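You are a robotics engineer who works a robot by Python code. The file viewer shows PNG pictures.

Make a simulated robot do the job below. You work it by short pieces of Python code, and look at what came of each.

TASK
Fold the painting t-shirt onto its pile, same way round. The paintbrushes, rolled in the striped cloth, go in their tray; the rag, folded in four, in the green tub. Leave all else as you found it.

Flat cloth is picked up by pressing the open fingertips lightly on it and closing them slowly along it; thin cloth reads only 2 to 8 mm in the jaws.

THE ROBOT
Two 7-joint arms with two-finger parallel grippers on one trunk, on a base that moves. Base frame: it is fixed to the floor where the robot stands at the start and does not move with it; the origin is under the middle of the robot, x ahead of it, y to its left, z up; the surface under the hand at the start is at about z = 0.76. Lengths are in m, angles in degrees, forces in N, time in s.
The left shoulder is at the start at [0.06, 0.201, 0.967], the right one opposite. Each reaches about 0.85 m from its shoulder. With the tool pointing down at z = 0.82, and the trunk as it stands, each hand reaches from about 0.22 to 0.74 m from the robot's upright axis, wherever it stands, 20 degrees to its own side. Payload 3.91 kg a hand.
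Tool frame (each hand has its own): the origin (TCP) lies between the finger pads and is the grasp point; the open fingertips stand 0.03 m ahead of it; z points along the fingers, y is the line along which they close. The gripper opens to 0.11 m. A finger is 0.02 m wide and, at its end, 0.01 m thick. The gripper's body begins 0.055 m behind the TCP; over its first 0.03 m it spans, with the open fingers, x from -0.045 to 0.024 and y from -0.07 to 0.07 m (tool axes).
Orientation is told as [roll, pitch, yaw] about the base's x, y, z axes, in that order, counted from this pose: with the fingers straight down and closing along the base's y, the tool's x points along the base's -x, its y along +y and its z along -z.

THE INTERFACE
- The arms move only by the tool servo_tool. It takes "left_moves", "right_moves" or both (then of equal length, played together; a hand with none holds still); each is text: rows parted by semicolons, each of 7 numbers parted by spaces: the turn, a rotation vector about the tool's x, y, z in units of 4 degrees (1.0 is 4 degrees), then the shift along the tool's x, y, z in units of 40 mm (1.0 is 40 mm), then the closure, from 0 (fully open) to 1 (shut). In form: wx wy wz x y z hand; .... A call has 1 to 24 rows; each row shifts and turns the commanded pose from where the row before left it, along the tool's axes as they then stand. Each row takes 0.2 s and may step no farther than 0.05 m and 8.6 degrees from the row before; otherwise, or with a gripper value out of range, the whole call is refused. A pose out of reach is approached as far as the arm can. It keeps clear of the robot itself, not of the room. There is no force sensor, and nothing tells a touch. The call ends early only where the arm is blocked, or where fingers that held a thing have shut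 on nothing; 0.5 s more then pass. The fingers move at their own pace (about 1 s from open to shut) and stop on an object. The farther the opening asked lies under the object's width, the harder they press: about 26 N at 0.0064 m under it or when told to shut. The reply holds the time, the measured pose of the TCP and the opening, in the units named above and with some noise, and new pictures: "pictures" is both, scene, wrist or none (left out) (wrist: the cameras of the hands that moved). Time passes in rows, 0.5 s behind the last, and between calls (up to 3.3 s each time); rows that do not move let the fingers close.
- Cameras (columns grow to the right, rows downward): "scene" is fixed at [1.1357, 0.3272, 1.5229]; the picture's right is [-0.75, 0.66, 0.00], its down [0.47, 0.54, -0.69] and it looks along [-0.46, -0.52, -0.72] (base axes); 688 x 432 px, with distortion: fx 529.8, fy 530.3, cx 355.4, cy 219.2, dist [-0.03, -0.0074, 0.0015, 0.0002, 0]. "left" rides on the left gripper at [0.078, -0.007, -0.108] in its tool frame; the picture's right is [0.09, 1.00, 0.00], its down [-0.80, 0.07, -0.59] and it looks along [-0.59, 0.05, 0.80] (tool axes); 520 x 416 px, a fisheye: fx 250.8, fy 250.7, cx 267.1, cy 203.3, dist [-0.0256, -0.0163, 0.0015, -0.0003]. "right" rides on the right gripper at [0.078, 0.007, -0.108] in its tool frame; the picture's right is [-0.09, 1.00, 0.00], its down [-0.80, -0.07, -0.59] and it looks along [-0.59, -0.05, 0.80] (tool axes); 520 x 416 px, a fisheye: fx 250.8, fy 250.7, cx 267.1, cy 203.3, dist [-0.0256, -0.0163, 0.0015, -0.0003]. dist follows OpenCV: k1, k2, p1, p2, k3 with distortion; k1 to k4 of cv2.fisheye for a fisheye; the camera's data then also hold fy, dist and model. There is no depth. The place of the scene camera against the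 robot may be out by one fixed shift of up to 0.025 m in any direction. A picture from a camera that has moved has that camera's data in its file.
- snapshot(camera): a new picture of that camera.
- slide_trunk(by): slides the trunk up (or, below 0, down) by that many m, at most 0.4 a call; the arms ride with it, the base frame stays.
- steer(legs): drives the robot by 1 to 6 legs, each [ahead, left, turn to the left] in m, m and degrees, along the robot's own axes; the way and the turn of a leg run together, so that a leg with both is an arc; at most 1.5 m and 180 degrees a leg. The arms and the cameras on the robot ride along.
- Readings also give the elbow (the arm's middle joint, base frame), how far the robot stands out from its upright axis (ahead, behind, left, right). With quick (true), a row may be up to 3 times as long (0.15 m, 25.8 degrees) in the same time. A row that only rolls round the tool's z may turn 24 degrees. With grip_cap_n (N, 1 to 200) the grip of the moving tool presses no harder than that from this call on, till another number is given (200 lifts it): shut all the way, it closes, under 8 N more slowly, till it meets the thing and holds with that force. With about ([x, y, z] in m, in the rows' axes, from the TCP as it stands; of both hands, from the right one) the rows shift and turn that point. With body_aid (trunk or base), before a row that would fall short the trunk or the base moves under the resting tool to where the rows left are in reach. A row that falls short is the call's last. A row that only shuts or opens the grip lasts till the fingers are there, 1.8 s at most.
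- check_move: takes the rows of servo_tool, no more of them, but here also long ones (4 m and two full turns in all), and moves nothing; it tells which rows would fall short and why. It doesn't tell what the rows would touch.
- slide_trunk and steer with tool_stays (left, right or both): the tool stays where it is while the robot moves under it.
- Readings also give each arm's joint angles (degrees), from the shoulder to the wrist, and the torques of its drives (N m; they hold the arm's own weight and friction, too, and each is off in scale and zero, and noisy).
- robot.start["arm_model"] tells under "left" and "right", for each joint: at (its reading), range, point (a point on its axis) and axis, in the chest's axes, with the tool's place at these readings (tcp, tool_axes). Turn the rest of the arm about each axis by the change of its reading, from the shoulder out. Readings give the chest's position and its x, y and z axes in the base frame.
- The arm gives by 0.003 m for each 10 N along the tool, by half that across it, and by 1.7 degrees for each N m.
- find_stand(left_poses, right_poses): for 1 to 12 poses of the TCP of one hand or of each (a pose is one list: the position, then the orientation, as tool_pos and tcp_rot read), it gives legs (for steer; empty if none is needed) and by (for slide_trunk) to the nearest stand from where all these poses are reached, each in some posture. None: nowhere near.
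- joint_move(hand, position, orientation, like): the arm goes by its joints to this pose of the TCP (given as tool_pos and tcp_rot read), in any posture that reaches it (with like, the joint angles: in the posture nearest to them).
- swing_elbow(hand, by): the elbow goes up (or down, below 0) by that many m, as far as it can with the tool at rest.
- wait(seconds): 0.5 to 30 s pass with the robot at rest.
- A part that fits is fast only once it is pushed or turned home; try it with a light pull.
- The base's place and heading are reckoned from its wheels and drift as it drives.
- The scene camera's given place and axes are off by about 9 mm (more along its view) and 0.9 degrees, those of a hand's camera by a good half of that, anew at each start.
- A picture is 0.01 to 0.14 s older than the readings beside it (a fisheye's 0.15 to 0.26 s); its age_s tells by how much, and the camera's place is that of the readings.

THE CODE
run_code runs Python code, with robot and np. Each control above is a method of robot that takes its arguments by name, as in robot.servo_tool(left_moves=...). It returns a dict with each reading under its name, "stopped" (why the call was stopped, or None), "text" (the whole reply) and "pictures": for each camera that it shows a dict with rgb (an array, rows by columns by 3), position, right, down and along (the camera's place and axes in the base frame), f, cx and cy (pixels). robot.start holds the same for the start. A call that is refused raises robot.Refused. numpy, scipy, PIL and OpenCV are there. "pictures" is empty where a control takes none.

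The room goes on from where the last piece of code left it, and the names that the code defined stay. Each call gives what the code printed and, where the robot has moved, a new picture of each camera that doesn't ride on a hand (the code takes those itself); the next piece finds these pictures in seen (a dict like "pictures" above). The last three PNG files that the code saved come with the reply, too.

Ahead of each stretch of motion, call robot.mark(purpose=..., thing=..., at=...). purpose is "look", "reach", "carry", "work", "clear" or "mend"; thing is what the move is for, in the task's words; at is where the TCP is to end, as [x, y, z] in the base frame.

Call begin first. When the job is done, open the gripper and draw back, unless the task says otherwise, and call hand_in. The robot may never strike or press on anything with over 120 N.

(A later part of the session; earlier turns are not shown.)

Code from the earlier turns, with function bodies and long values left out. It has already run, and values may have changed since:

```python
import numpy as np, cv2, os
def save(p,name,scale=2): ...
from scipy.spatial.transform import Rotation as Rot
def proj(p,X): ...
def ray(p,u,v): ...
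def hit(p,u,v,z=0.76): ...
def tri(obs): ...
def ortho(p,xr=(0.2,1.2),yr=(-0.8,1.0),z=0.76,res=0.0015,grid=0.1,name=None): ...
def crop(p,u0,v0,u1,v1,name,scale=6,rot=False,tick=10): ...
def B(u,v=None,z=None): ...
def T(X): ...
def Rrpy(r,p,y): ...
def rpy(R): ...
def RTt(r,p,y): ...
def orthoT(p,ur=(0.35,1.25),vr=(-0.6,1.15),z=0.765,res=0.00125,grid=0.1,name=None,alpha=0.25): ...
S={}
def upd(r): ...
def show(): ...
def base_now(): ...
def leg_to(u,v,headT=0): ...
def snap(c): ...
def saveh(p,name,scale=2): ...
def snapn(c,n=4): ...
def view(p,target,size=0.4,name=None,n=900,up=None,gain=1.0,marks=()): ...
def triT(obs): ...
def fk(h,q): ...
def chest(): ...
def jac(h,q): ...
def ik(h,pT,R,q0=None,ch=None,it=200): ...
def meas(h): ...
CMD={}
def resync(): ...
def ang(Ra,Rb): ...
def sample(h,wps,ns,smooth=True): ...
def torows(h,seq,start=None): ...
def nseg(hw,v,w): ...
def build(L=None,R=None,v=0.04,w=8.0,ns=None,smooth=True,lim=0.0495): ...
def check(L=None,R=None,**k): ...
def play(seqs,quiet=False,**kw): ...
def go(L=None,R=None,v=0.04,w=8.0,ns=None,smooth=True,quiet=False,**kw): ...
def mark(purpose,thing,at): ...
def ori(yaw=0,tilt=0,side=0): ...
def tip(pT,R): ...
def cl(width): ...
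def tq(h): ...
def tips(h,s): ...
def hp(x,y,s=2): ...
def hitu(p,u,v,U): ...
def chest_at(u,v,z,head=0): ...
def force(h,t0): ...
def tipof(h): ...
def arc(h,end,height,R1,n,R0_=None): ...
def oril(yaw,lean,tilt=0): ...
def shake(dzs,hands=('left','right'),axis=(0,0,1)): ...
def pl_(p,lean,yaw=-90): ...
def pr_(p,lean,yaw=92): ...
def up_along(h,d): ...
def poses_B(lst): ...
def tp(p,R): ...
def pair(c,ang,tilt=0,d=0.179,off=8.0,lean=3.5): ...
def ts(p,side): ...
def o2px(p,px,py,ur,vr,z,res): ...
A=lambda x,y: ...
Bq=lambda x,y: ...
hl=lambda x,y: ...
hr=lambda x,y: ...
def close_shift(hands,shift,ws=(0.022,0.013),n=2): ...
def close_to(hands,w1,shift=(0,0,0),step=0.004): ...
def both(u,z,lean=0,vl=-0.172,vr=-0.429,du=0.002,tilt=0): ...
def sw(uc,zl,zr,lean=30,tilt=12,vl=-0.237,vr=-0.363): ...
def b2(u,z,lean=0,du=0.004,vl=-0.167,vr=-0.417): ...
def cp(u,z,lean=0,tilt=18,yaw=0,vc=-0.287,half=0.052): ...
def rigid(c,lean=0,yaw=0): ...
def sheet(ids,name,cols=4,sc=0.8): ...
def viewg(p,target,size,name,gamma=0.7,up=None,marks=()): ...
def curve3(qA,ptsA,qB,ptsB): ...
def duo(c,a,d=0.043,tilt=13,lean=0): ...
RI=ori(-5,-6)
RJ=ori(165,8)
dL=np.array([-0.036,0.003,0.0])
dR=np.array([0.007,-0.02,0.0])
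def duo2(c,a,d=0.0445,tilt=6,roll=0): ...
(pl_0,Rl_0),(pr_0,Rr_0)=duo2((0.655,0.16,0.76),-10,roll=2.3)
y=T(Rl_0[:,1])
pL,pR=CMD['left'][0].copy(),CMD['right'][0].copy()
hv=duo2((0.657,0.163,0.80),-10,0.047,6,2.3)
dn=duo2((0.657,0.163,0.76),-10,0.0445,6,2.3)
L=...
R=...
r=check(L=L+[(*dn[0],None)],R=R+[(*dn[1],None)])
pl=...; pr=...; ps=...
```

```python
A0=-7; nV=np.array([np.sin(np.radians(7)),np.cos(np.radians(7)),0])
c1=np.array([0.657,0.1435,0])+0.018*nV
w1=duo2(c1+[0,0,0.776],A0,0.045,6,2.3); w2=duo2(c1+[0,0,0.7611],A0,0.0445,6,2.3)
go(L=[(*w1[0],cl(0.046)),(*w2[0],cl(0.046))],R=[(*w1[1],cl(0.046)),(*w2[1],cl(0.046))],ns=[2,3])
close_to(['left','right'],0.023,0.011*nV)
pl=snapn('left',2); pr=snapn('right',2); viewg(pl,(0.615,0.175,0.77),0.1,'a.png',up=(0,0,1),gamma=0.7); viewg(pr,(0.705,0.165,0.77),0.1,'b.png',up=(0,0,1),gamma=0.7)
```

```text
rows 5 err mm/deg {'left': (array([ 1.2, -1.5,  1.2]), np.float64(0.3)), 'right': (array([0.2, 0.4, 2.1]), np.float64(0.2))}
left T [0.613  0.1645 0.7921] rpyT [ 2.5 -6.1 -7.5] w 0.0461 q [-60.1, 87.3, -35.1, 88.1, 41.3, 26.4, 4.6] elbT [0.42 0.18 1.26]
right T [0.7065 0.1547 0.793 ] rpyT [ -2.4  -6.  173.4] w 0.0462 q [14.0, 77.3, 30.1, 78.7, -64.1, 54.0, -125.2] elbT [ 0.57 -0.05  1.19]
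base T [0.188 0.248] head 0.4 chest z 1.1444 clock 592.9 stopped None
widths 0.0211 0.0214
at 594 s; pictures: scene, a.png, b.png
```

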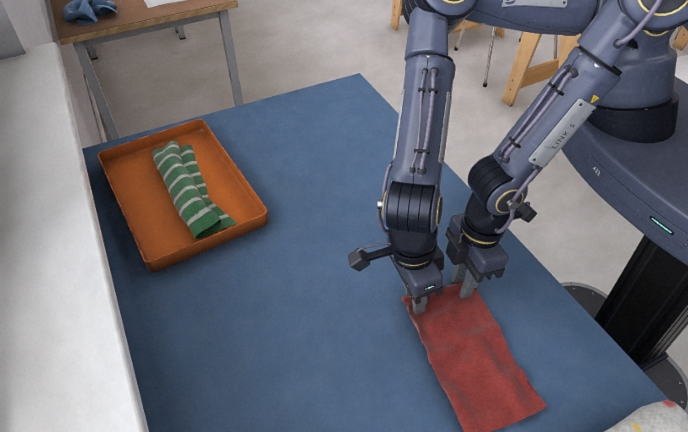

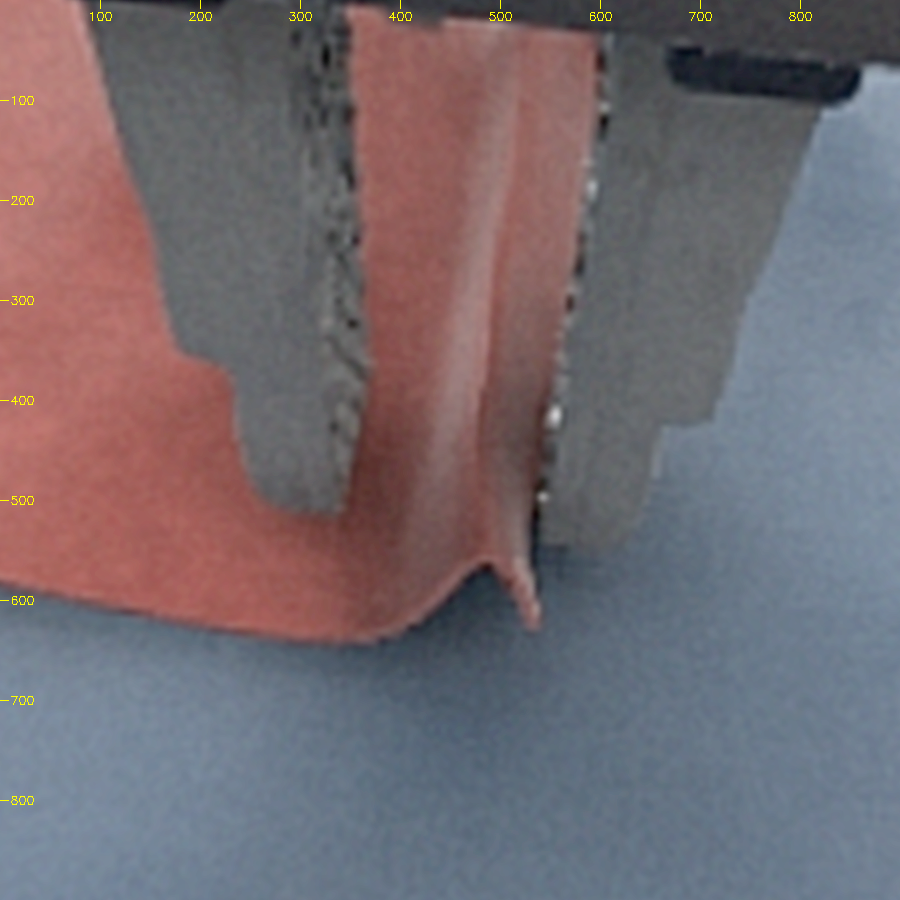

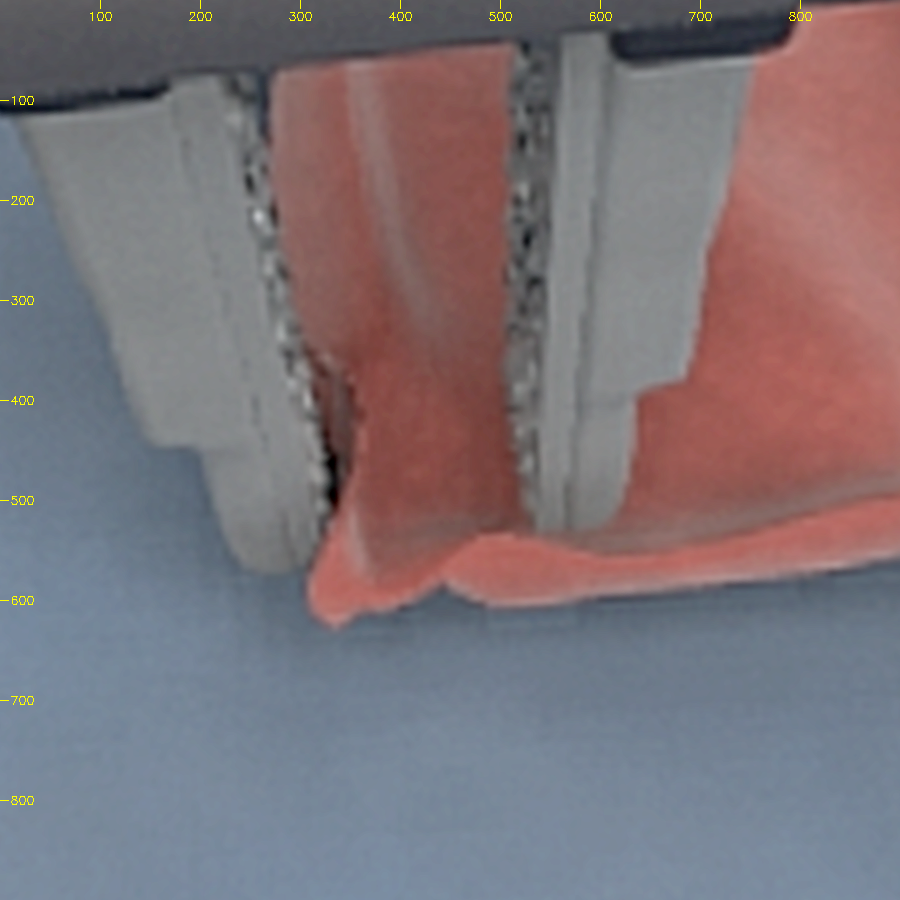

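```python
close_shift(['left','right'],0.007*nV,ws=(0.017,0.013))
cP=(tipof('left')+tipof('right'))/2; print(cP)
if min(S['left_width'],S['right_width'])>0.002:
    w3=duo2(cP+0.012*nV+[0,0,0.04],A0,0.0445,7,0)
    mark('work','rag',w3[0][0])
    go(L=[(*w3[0],None)],R=[(*w3[1],None)],ns=[4])
pl=snapn('left',2); pr=snapn('right',2); saveh(pl,'l.png'); saveh(pr,'r.png')
```

```text
widths 0.0043 0.0062
[0.6613873  0.17923166 0.7614    ]
rows 4 err mm/deg {'left': (array([ 1.2, -1.1, -0.1]), np.float64(0.3)), 'right': (array([-0.4,  0.2,  0.7]), np.float64(0.1))}
left T [0.6163 0.196  0.8311] rpyT [ 0.2 -7.1 -6.8] w 0.0042 q [-57.3, 78.2, -34.3, 96.5, 41.5, 23.0, -2.2] elbT [0.43 0.21 1.3 ]
right T [0.7102 0.1855 0.8319] rpyT [  0.   -6.9 173.1] w 0.0035 q [8.5, 75.5, 31.8, 76.9, -60.8, 60.3, -123.0] elbT [ 0.58 -0.03  1.21]
base T [0.188 0.248] head 0.4 chest z 1.1446 clock 602.0 stopped None
at 602 s; pictures: scene, l.png, r.png
```

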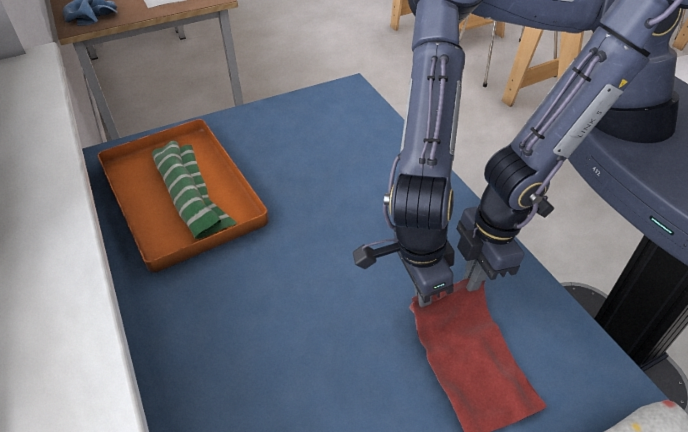

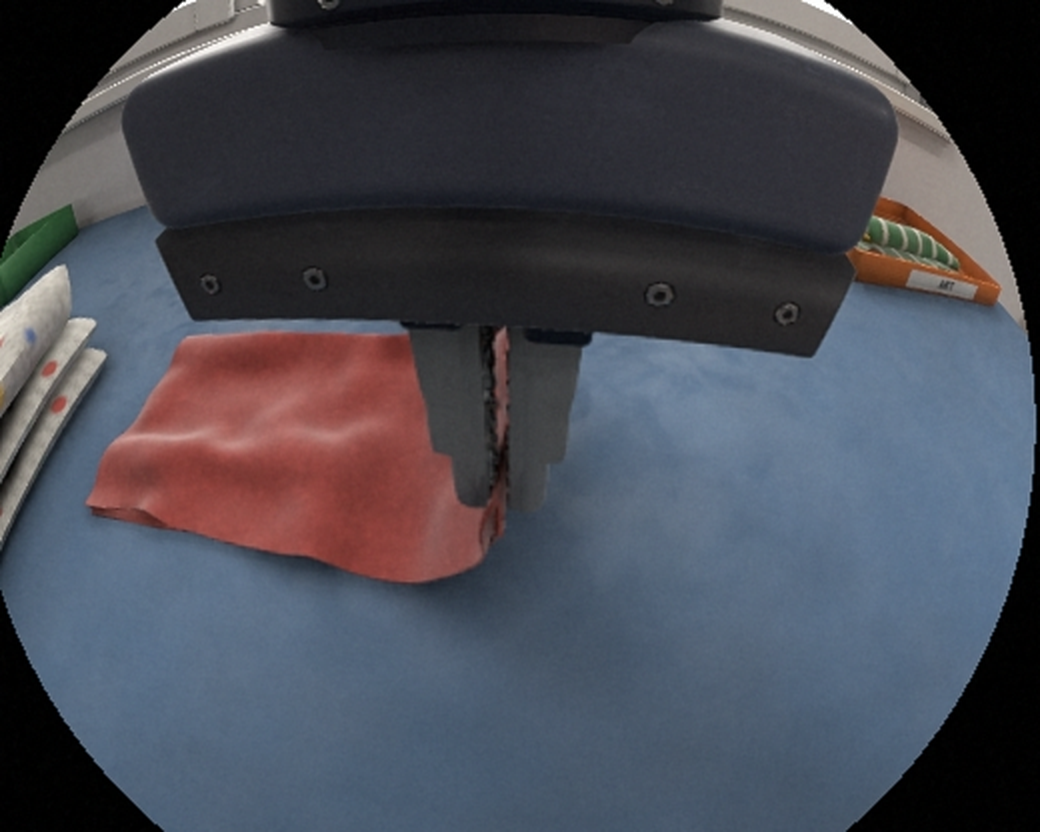

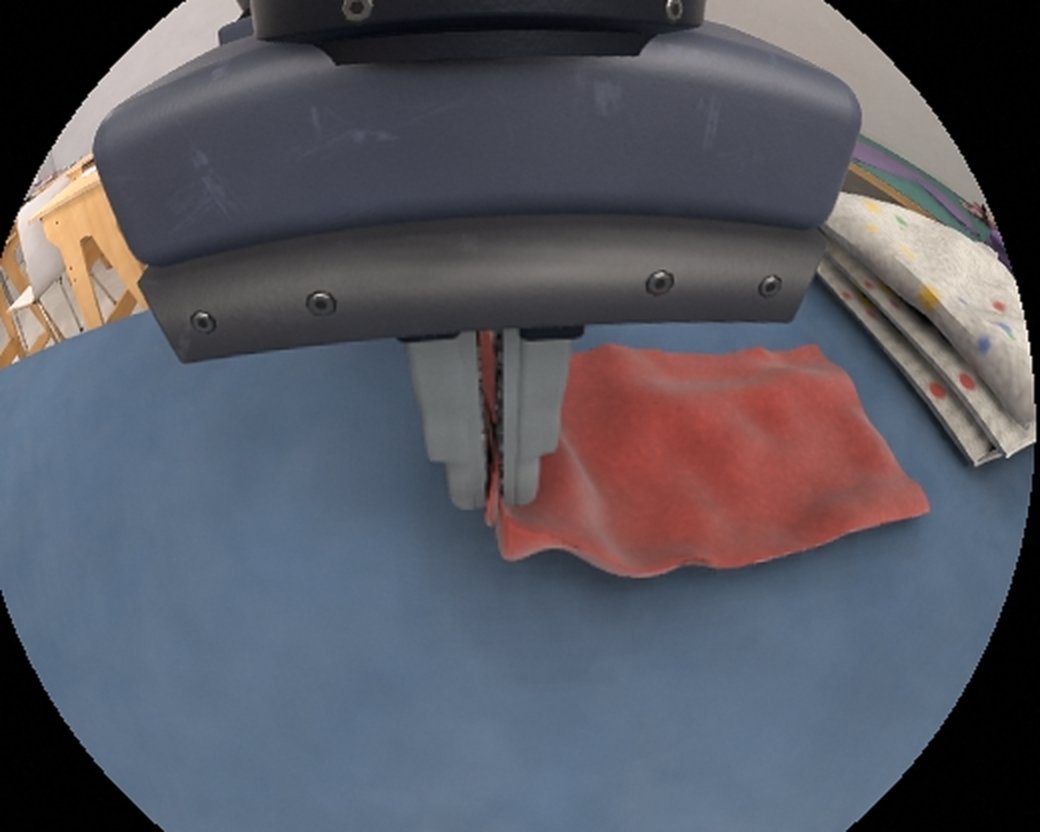

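```python
way=[((0.667,0.228,0.832),-6.5,0),((0.6735,0.276,0.849),-5,-3),((0.680,0.322,0.828),-4.5,-8),((0.6855,0.358,0.795),-4,-12),((0.6865,0.366,0.782),-3.5,-12)]
W=[duo2(c,a,0.0445,7,ro) for c,a,ro in way]
L=[(*w[0],None) for w in W]; R=[(*w[1],None) for w in W]
print(T(W[-1][0][1][:,2]))
r=check(L=L,R=R); print(r['text'][:300])
if 'every row' in r['text']:
    mark('work','rag',L[-1][0])
    go(L=L,R=R,ns=[3,3,3,3,2])
    pl=snapn('left',2); pr=snapn('right',2)
    a=orthoT(pl,(0.56,0.82),(0.2,0.48),z=0.765,res=0.0003,grid=0.02,name='a.png',alpha=0.2)
    b=orthoT(pr,(0.56,0.82),(0.2,0.48),z=0.765,res=0.0003,grid=0.02,name='b.png',alpha=0.2)
    saveh(pl,'l.png')
```

```text
[ 0.10904394 -0.21341699 -0.97085664]
rows [2, 2, 2, 2, 1] | every row is in reach
every row is in reach
rows 14 err mm/deg {'left': (array([ 1.5,  0.2, -0.2]), np.float64(0.3)), 'right': (array([ 0.3,  1.9, -0.4]), np.float64(0.2))}
left T [0.6403 0.3753 0.8109] rpyT [-12.2  -6.8  -1.8] w 0.0042 q [-9.4, 61.5, -14.5, 106.9, 37.5, 7.9, -37.8] elbT [0.55 0.46 1.31]
right T [0.7352 0.3711 0.8107] rpyT [ 12.2  -6.8 174.9] w 0.0035 q [-24.2, 104.0, 31.7, 22.1, -56.5, 84.5, -129.8] elbT [0.55 0.2  1.11]
base T [0.188 0.248] head 0.4 chest z 1.1441 clock 605.4 stopped None
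at 605 s; pictures: scene, a.png, b.png, l.png
```

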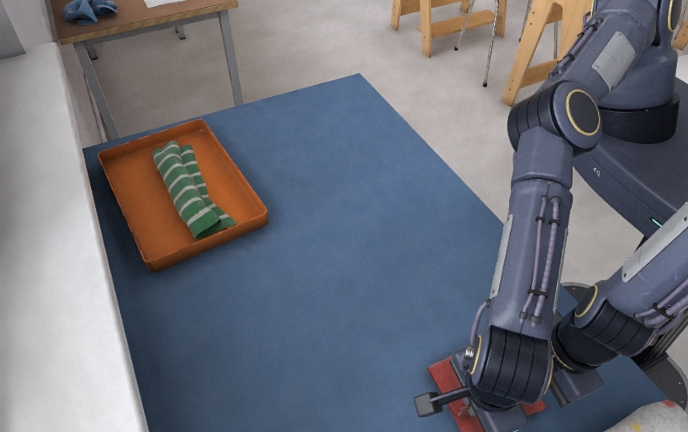

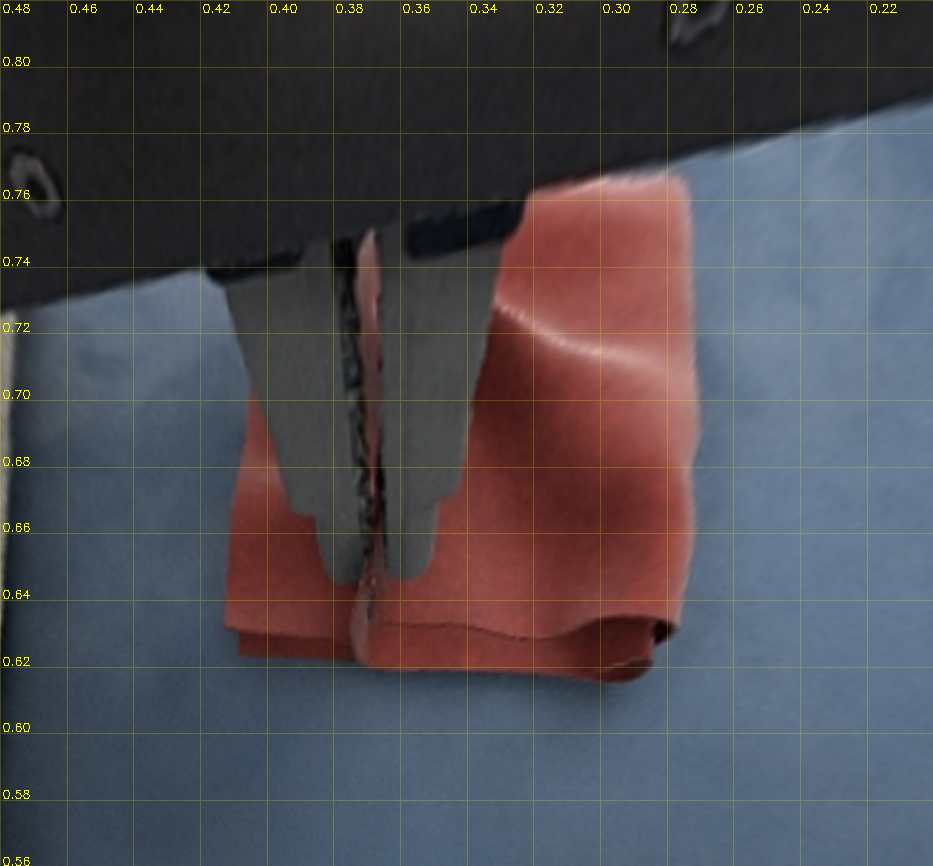

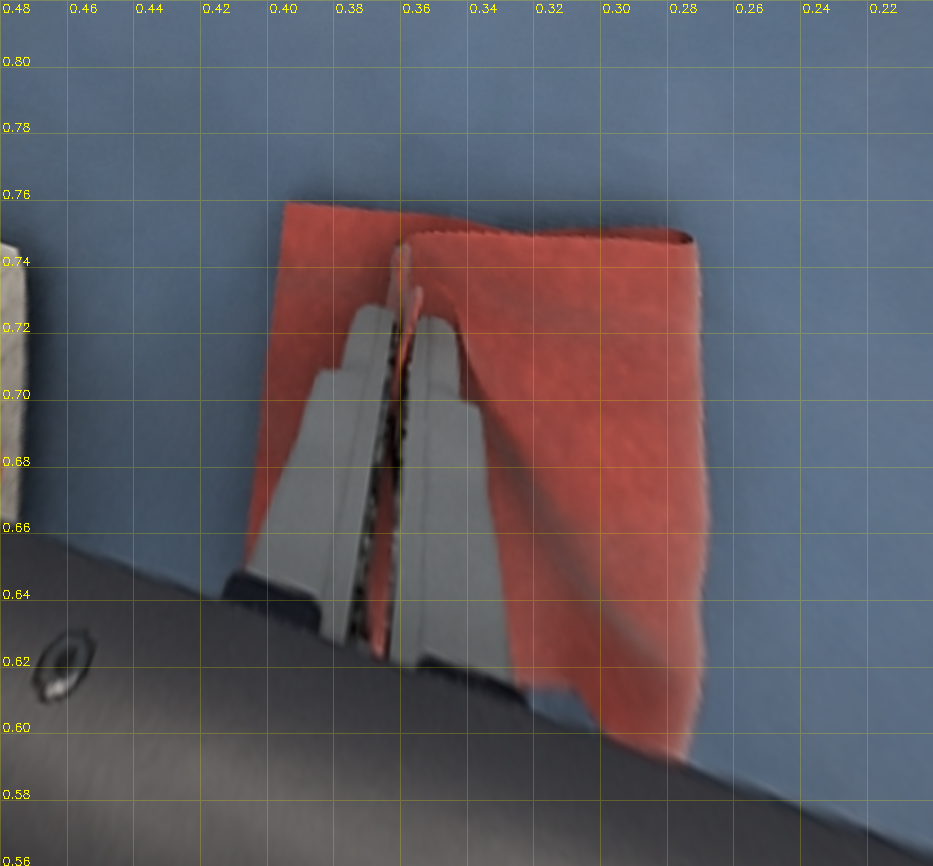

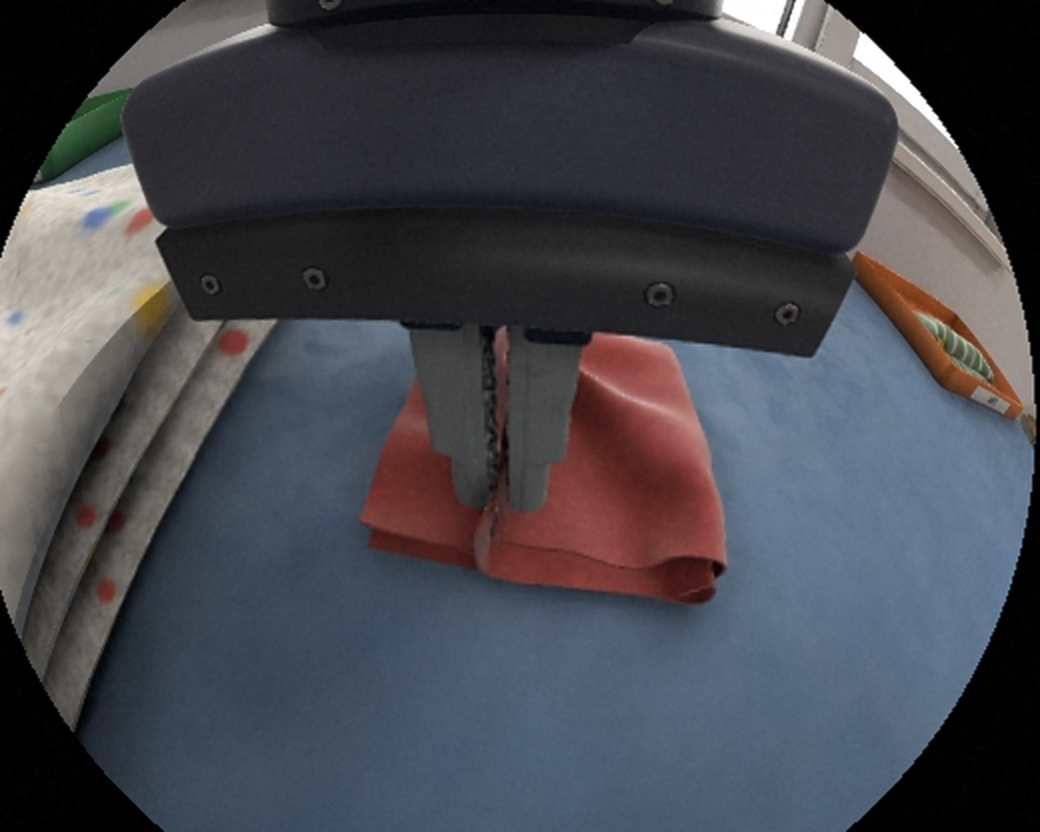

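```python
w=duo2((0.6865,0.370,0.778),-3.5,0.0445,7,-8); w_2=duo2((0.6868,0.376,0.777),-3.5,0.0445,7,-3)
mark('clear','rag',w_2[0][0])
go(L=[(*w[0],None),(*w_2[0],cl(0.036))],R=[(*w[1],None),(*w_2[1],cl(0.036))],ns=[1,3],smooth=False)
pl=snapn('left',2); pr=snapn('right',2); viewg(pl,(0.64,0.375,0.777),0.1,'a.png',up=(0,0,1),gamma=0.7); viewg(pr,(0.735,0.372,0.777),0.1,'b.png',up=(0,0,1),gamma=0.7)
```

```text
rows 4 err mm/deg {'left': (array([ 0.5, -1.2, -0.8]), np.float64(0.4)), 'right': (array([ 0.4,  0.6, -0.5]), np.float64(0.2))}
left T [0.6393 0.3793 0.8059] rpyT [-3.1 -7.2 -2.8] w 0.0362 q [-21.6, 65.7, -24.3, 106.9, 39.1, 7.0, -31.4] elbT [0.54 0.39 1.31]
right T [0.7353 0.3752 0.8062] rpyT [  3.   -7.1 176. ] w 0.0358 q [-18.3, 99.3, 33.7, 34.1, -55.2, 74.4, -128.2] elbT [0.57 0.16 1.13]
base T [0.188 0.248] head 0.4 chest z 1.1441 clock 607.3 stopped None
at 607 s; pictures: scene, a.png, b.png
```

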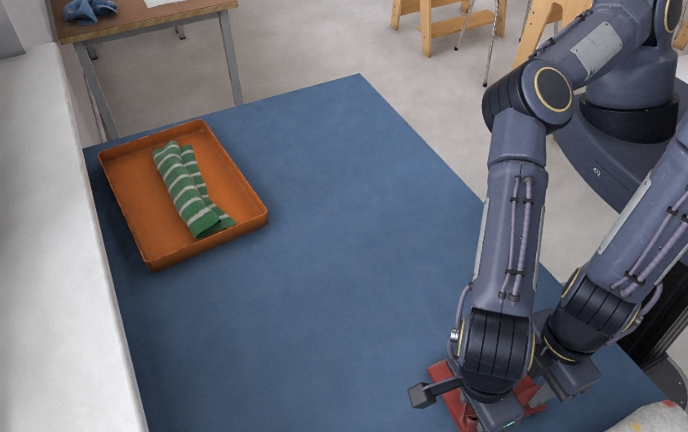

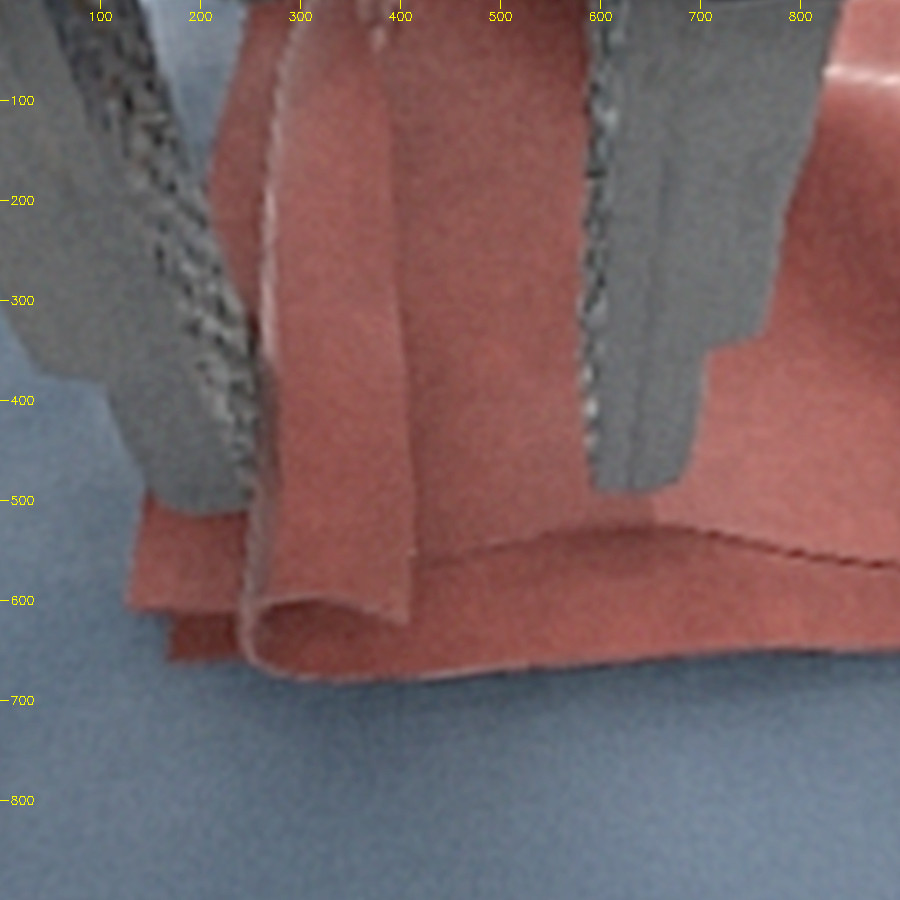

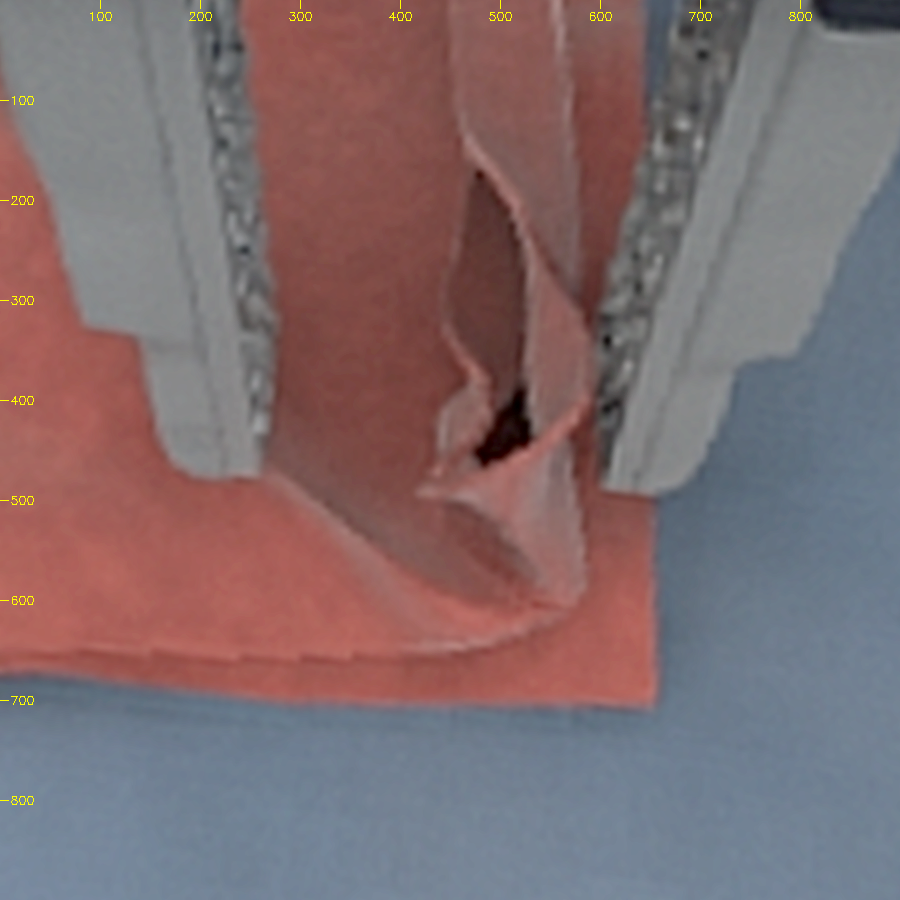

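```python
W=[duo2((0.6875,0.388,0.7725),-3.5,0.0445,7,0),duo2((0.689,0.422,0.7715),-3.5,0.0445,7,2),duo2((0.689,0.424,0.79),-3.5,0.046,7,3)]
L=[(*w[0],cl(0.036)) for w in W]; R=[(*w[1],cl(0.036)) for w in W]
r=check(L=L,R=R); print(r['text'][:300])
if 'every row' in r['text']:
    mark('work','rag',L[1][0])
    go(L=L,R=R,ns=[2,5,2],smooth=False)
    pl=snapn('left',2); pr=snapn('right',2); viewg(pl,(0.66,0.36,0.772),0.18,'a.png',up=(0,0,1),gamma=0.7); viewg(pr,(0.72,0.36,0.772),0.18,'b.png',up=(0,0,1),gamma=0.7)
```

```text
rows [1, 1, 1] | every row is in reach
every row is in reach
rows 9 err mm/deg {'left': (array([ 0.3, -1.3, -0.8]), np.float64(0.2)), 'right': (array([ 0.1,  1.1, -0.9]), np.float64(0.1))}
left T [0.6396 0.4242 0.8189] rpyT [ 3.  -6.9 -3.7] w 0.0362 q [-24.7, 64.9, -32.1, 108.4, 36.8, 8.9, -30.5] elbT [0.53 0.38 1.32]
right T [0.7386 0.4205 0.8188] rpyT [ -3.   -6.9 176.9] w 0.0358 q [-22.3, 102.1, 36.6, 26.0, -52.1, 73.9, -131.5] elbT [0.56 0.19 1.12]
base T [0.188 0.248] head 0.4 chest z 1.1441 clock 609.5 stopped None
at 609 s; pictures: scene, a.png, b.png
```

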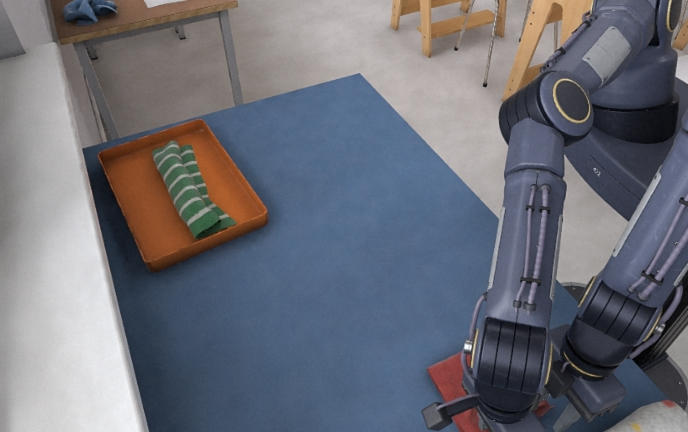

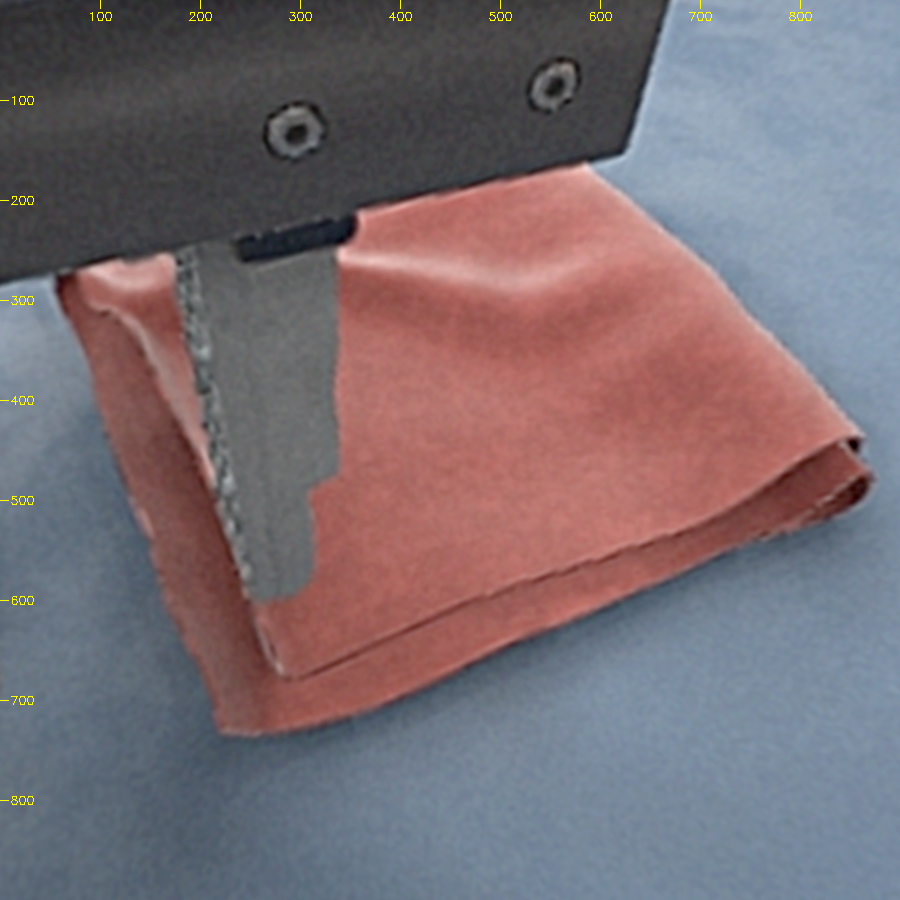

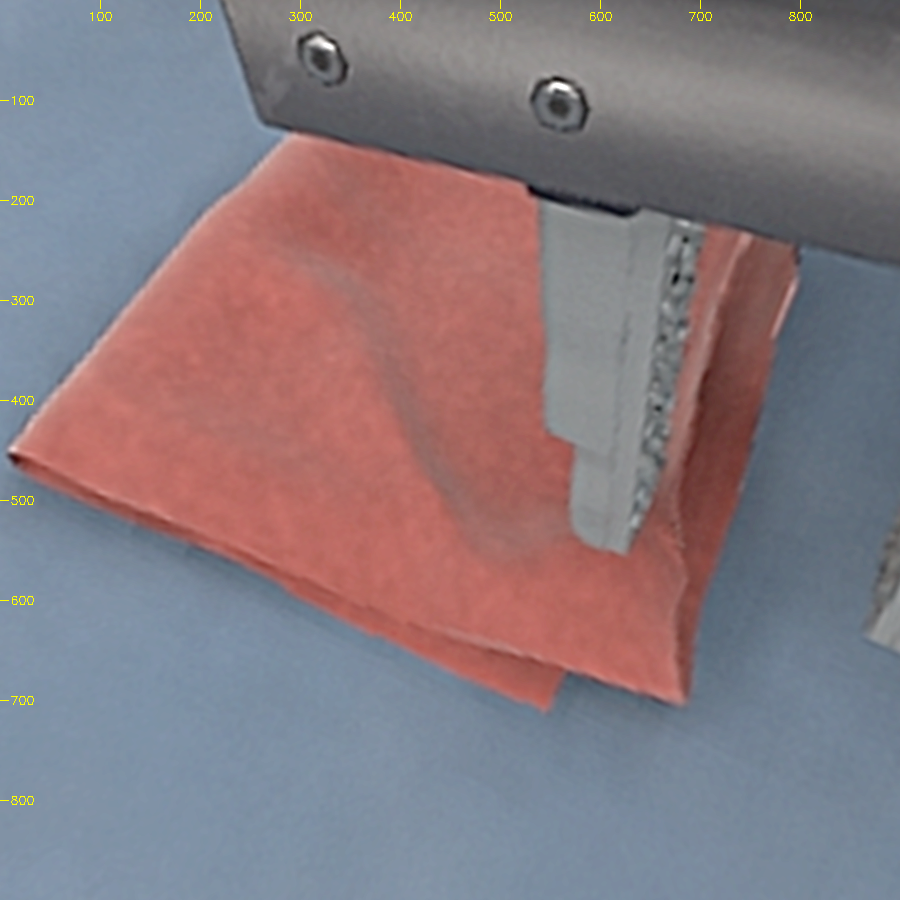

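```python
pl=snapn('left',4); pr=snapn('right',4)
a=orthoT(pl,(0.56,0.82),(0.22,0.5),z=0.765,res=0.0003,grid=0.02,name='a.png',alpha=0.2)
b=orthoT(pr,(0.56,0.82),(0.22,0.5),z=0.765,res=0.0003,grid=0.02,name='b.png',alpha=0.2)
```

```text
at 609 s; pictures: a.png, b.png
```

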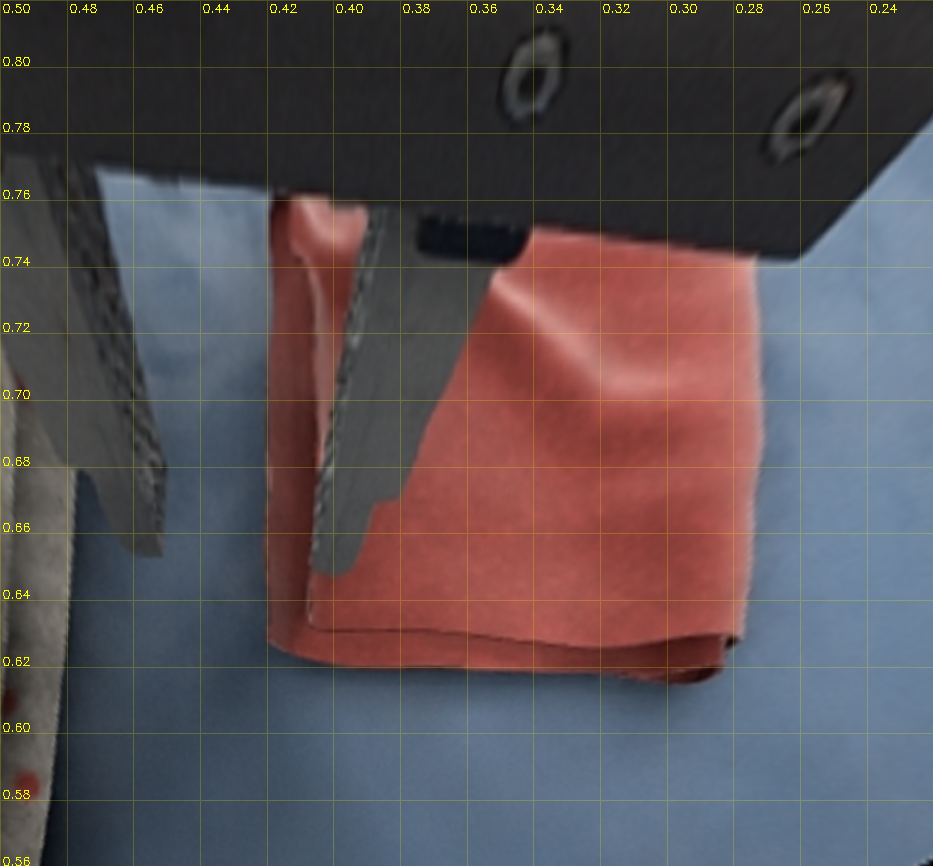

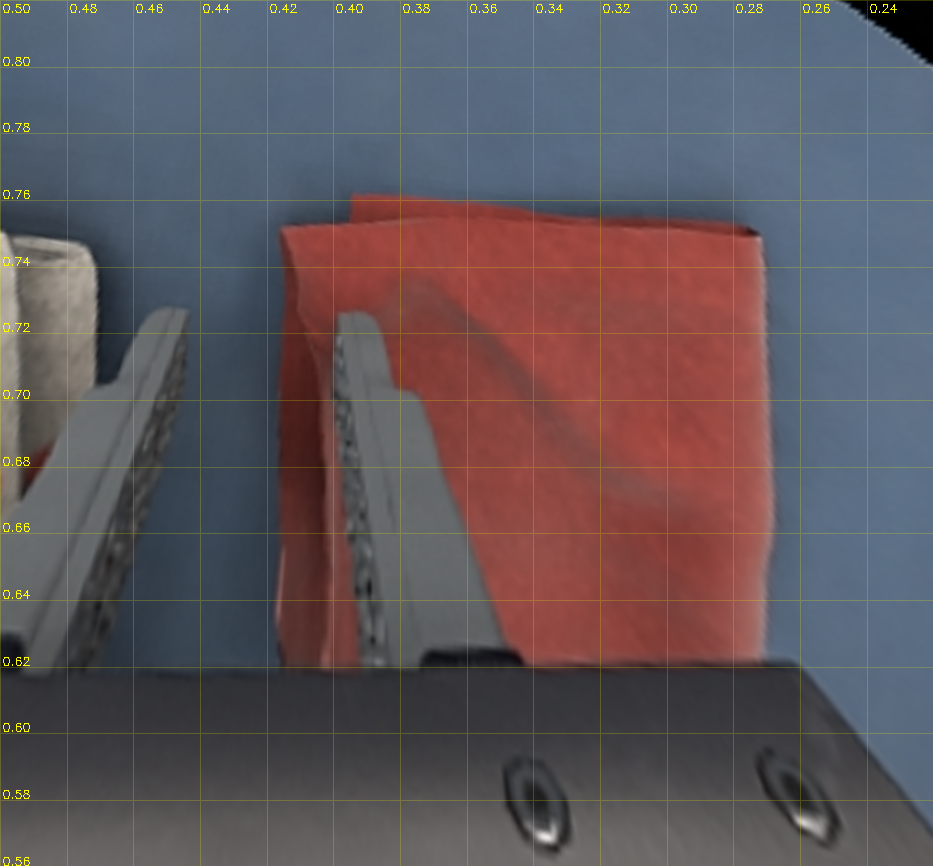

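```python
def rolled(yaw,tilt,roll):
    e=np.array([np.cos(np.radians(yaw)),np.sin(np.radians(yaw)),0]); return Rot.from_rotvec(np.radians(roll)*B(e)).as_matrix()@ori(yaw,tilt)
RP=rolled(-2,13,4.5)
for z in (1.144,1.08):
    q=None
    for p_,ro in [((1.0,0.92,0.98),0),((1.025,0.895,0.88),-5),((1.025,1.0,0.775),-10)]:
        R_=rolled(0,13,ro); q,e=ik('left',tip(p_,R_),R_,q,ch=chest_at(0.335,0.72,z,0)); print(z,p_,q,e)
L=[(*tp((0.632,0.39,0.825),rolled(-3,9,3)),cl(0.04)),(*tp((0.65,0.325,0.825),rolled(-2,12,4)),cl(0.046)),(*tp((0.682,0.294,0.805),RP),cl(0.046))]
R=[(*tp((0.745,0.35,0.85),ori(168,8)),cl(0.04)),(*tp((0.745,0.17,0.92),ori(130,12)),cl(0.05)),(*tp((0.66,0.06,0.97),ori(90,20)),cl(0.06))]
r=check(L=L,R=R); print(r['text'][:300])
if 'every row' in r['text']:
    mark('reach','rag',tip((0.686,0.293,0.764),RP))
    go(L=L,R=R,ns=[3,6,6])
    pl=snapn('left',3); pr=snapn('right',3); ps=snapn('scene',4)
    a=orthoT(pl,(0.56,0.82),(0.22,0.5),z=0.768,res=0.0003,grid=0.02,name='a.png',alpha=0.2)
    viewg(pr,(0.69,0.33,0.77),0.25,'b.png',up=(0,0,1),gamma=0.8); viewg(ps,(0.68,0.34,0.77),0.25,'c.png',up=(0,0,1),gamma=0.8)
```

```text
1.144 (1.0, 0.92, 0.98) [-25.3  63.7 -51.3  62.1  30.3  54.7 -15.6] 0.0001
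1.144 (1.025, 0.895, 0.88) [-17.2  74.9 -44.6  53.9  35.8  49.2 -16.3] 0.0001
1.144 (1.025, 1.0, 0.775) [  3.3  83.2 -37.7  41.7  39.6  48.1 -29.7] 0.0001
1.08 (1.0, 0.92, 0.98) [-27.5  59.6 -54.1  58.2  28.4  62.8 -13.7] 0.0002
1.08 (1.025, 0.895, 0.88) [-20.3  69.4 -47.5  54.1  34.6  55.5 -14.9] 0.0001
1.08 (1.025, 1.0, 0.775) [ -0.9  75.8 -40.1  47.3  39.7  51.5 -29.6] 0.0002
rows [3, 5, 6] | every row is in reach
every row is in reach
rows 15 err mm/deg {'left': (array([ 0.9, -1.6, -0.3]), np.float64(0.3)), 'right': (array([-0.2, -0.7, -0.8]), np.float64(0.2))}
left T [0.676  0.2903 0.8338] rpyT [  4.5 -12.8  -2.8] w 0.047 q [-49.2, 77.0, -40.8, 98.0, 45.5, 18.0, -12.4] elbT [0.47 0.24 1.3 ]
right T [0.6598 0.0491 0.9974] rpyT [ -0.2 -19.9  90.1] w 0.0582 q [34.6, 38.2, 38.6, 101.6, -30.2, 50.6, -72.3] elbT [ 0.43 -0.16  1.35]
base T [0.188 0.248] head 0.4 chest z 1.143 clock 613.6 stopped None
at 614 s; pictures: scene, a.png, b.png, c.png
```

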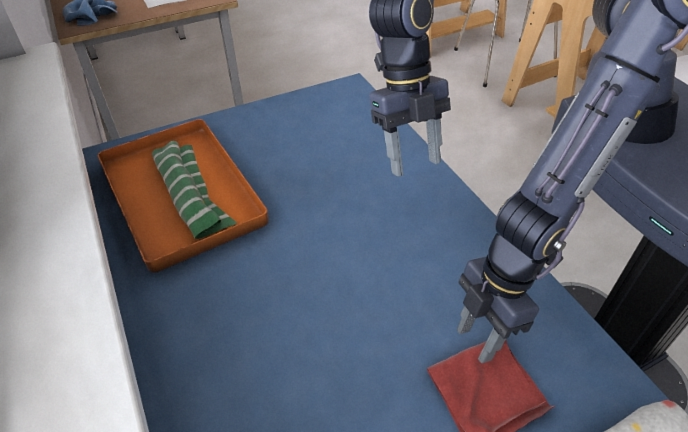

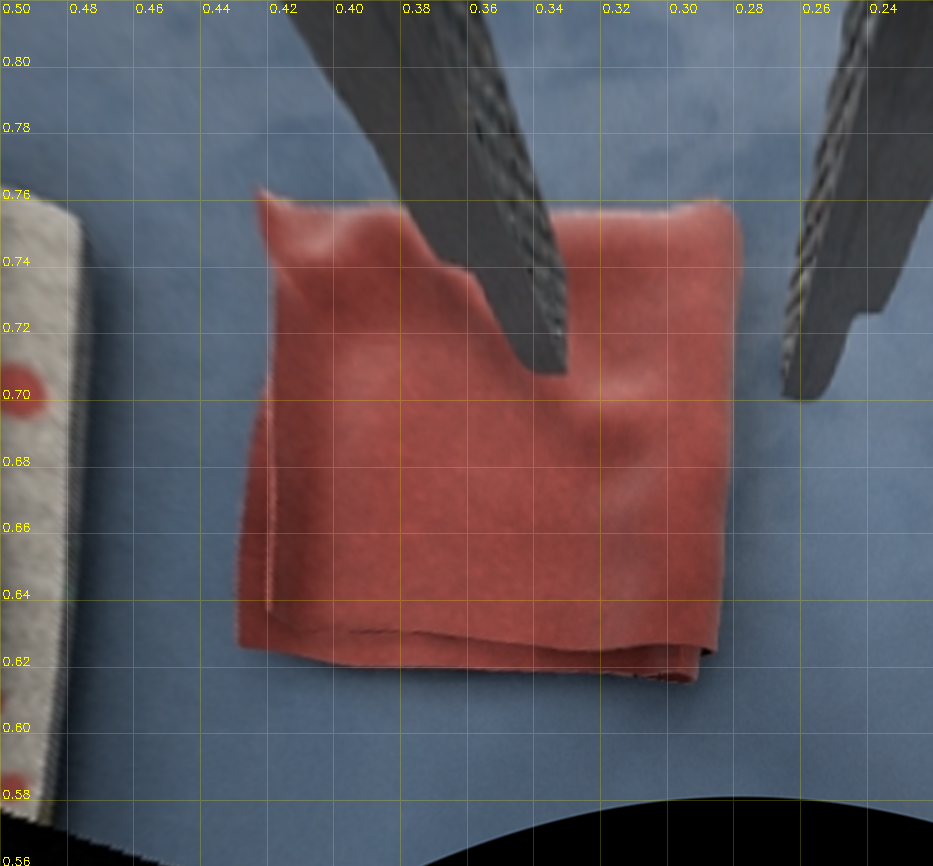

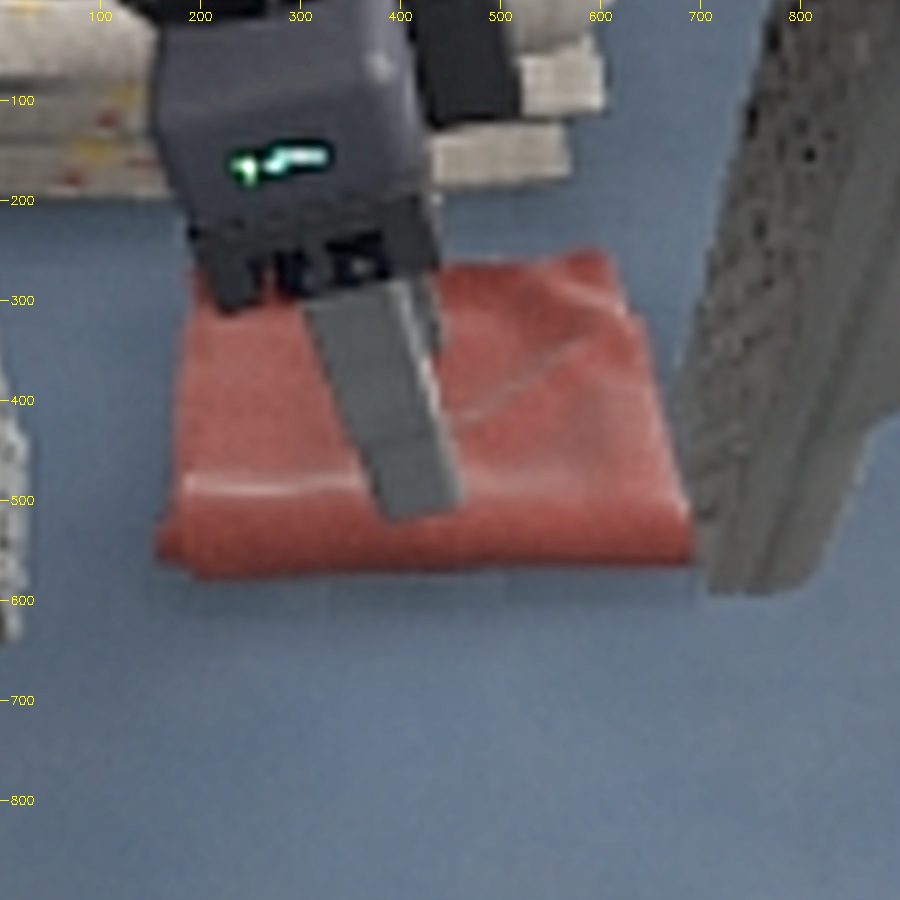

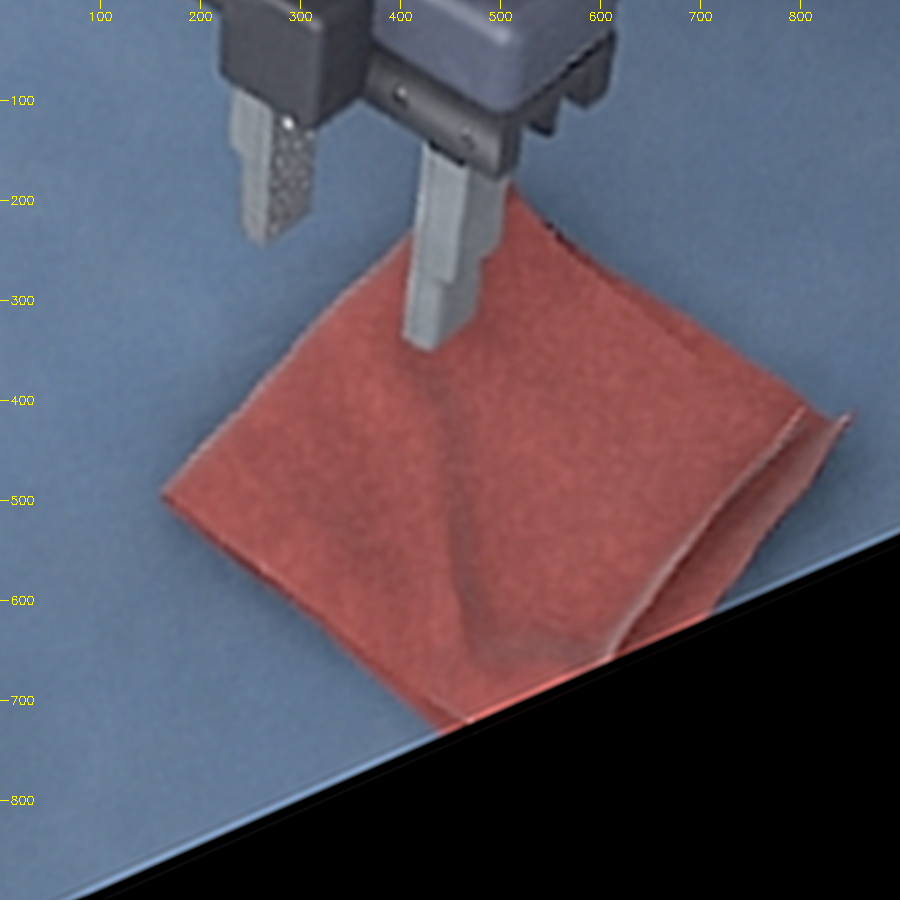

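```python
nW=np.array([np.sin(np.radians(2)),np.cos(np.radians(2)),0])
go(L=[(*tp((0.687,0.2995,0.781),RP),cl(0.046)),(*tp((0.688,0.2995,0.7637),RP),cl(0.046))],ns=[2,3])
close_to(['left'],0.025,0.010*nW)
pl=snapn('left',2); viewg(pl,(0.68,0.32,0.772),0.16,'a.png',up=(0,0,1),gamma=0.7)
pr=snapn('right',3); viewg(pr,(0.69,0.33,0.77),0.25,'b.png',up=(0,0,1),gamma=0.8)
```

```text
rows 5 err mm/deg {'left': (array([ 0.4, -1.6,  0.8]), np.float64(0.3))}
left T [0.6816 0.2958 0.7936] rpyT [  4.5 -12.8  -2.8] w 0.047 q [-44.1, 81.4, -37.4, 94.5, 45.9, 14.0, -13.7] elbT [0.49 0.25 1.27]
right T [0.6599 0.049  0.9974] rpyT [ -0.2 -19.9  90.1] w 0.0582 q [34.6, 38.2, 38.6, 101.6, -30.2, 50.6, -72.3] elbT [ 0.43 -0.16  1.35]
base T [0.188 0.248] head 0.4 chest z 1.143 clock 614.8 stopped None
widths 0.0234 0.0582
at 616 s; pictures: scene, a.png, b.png
```

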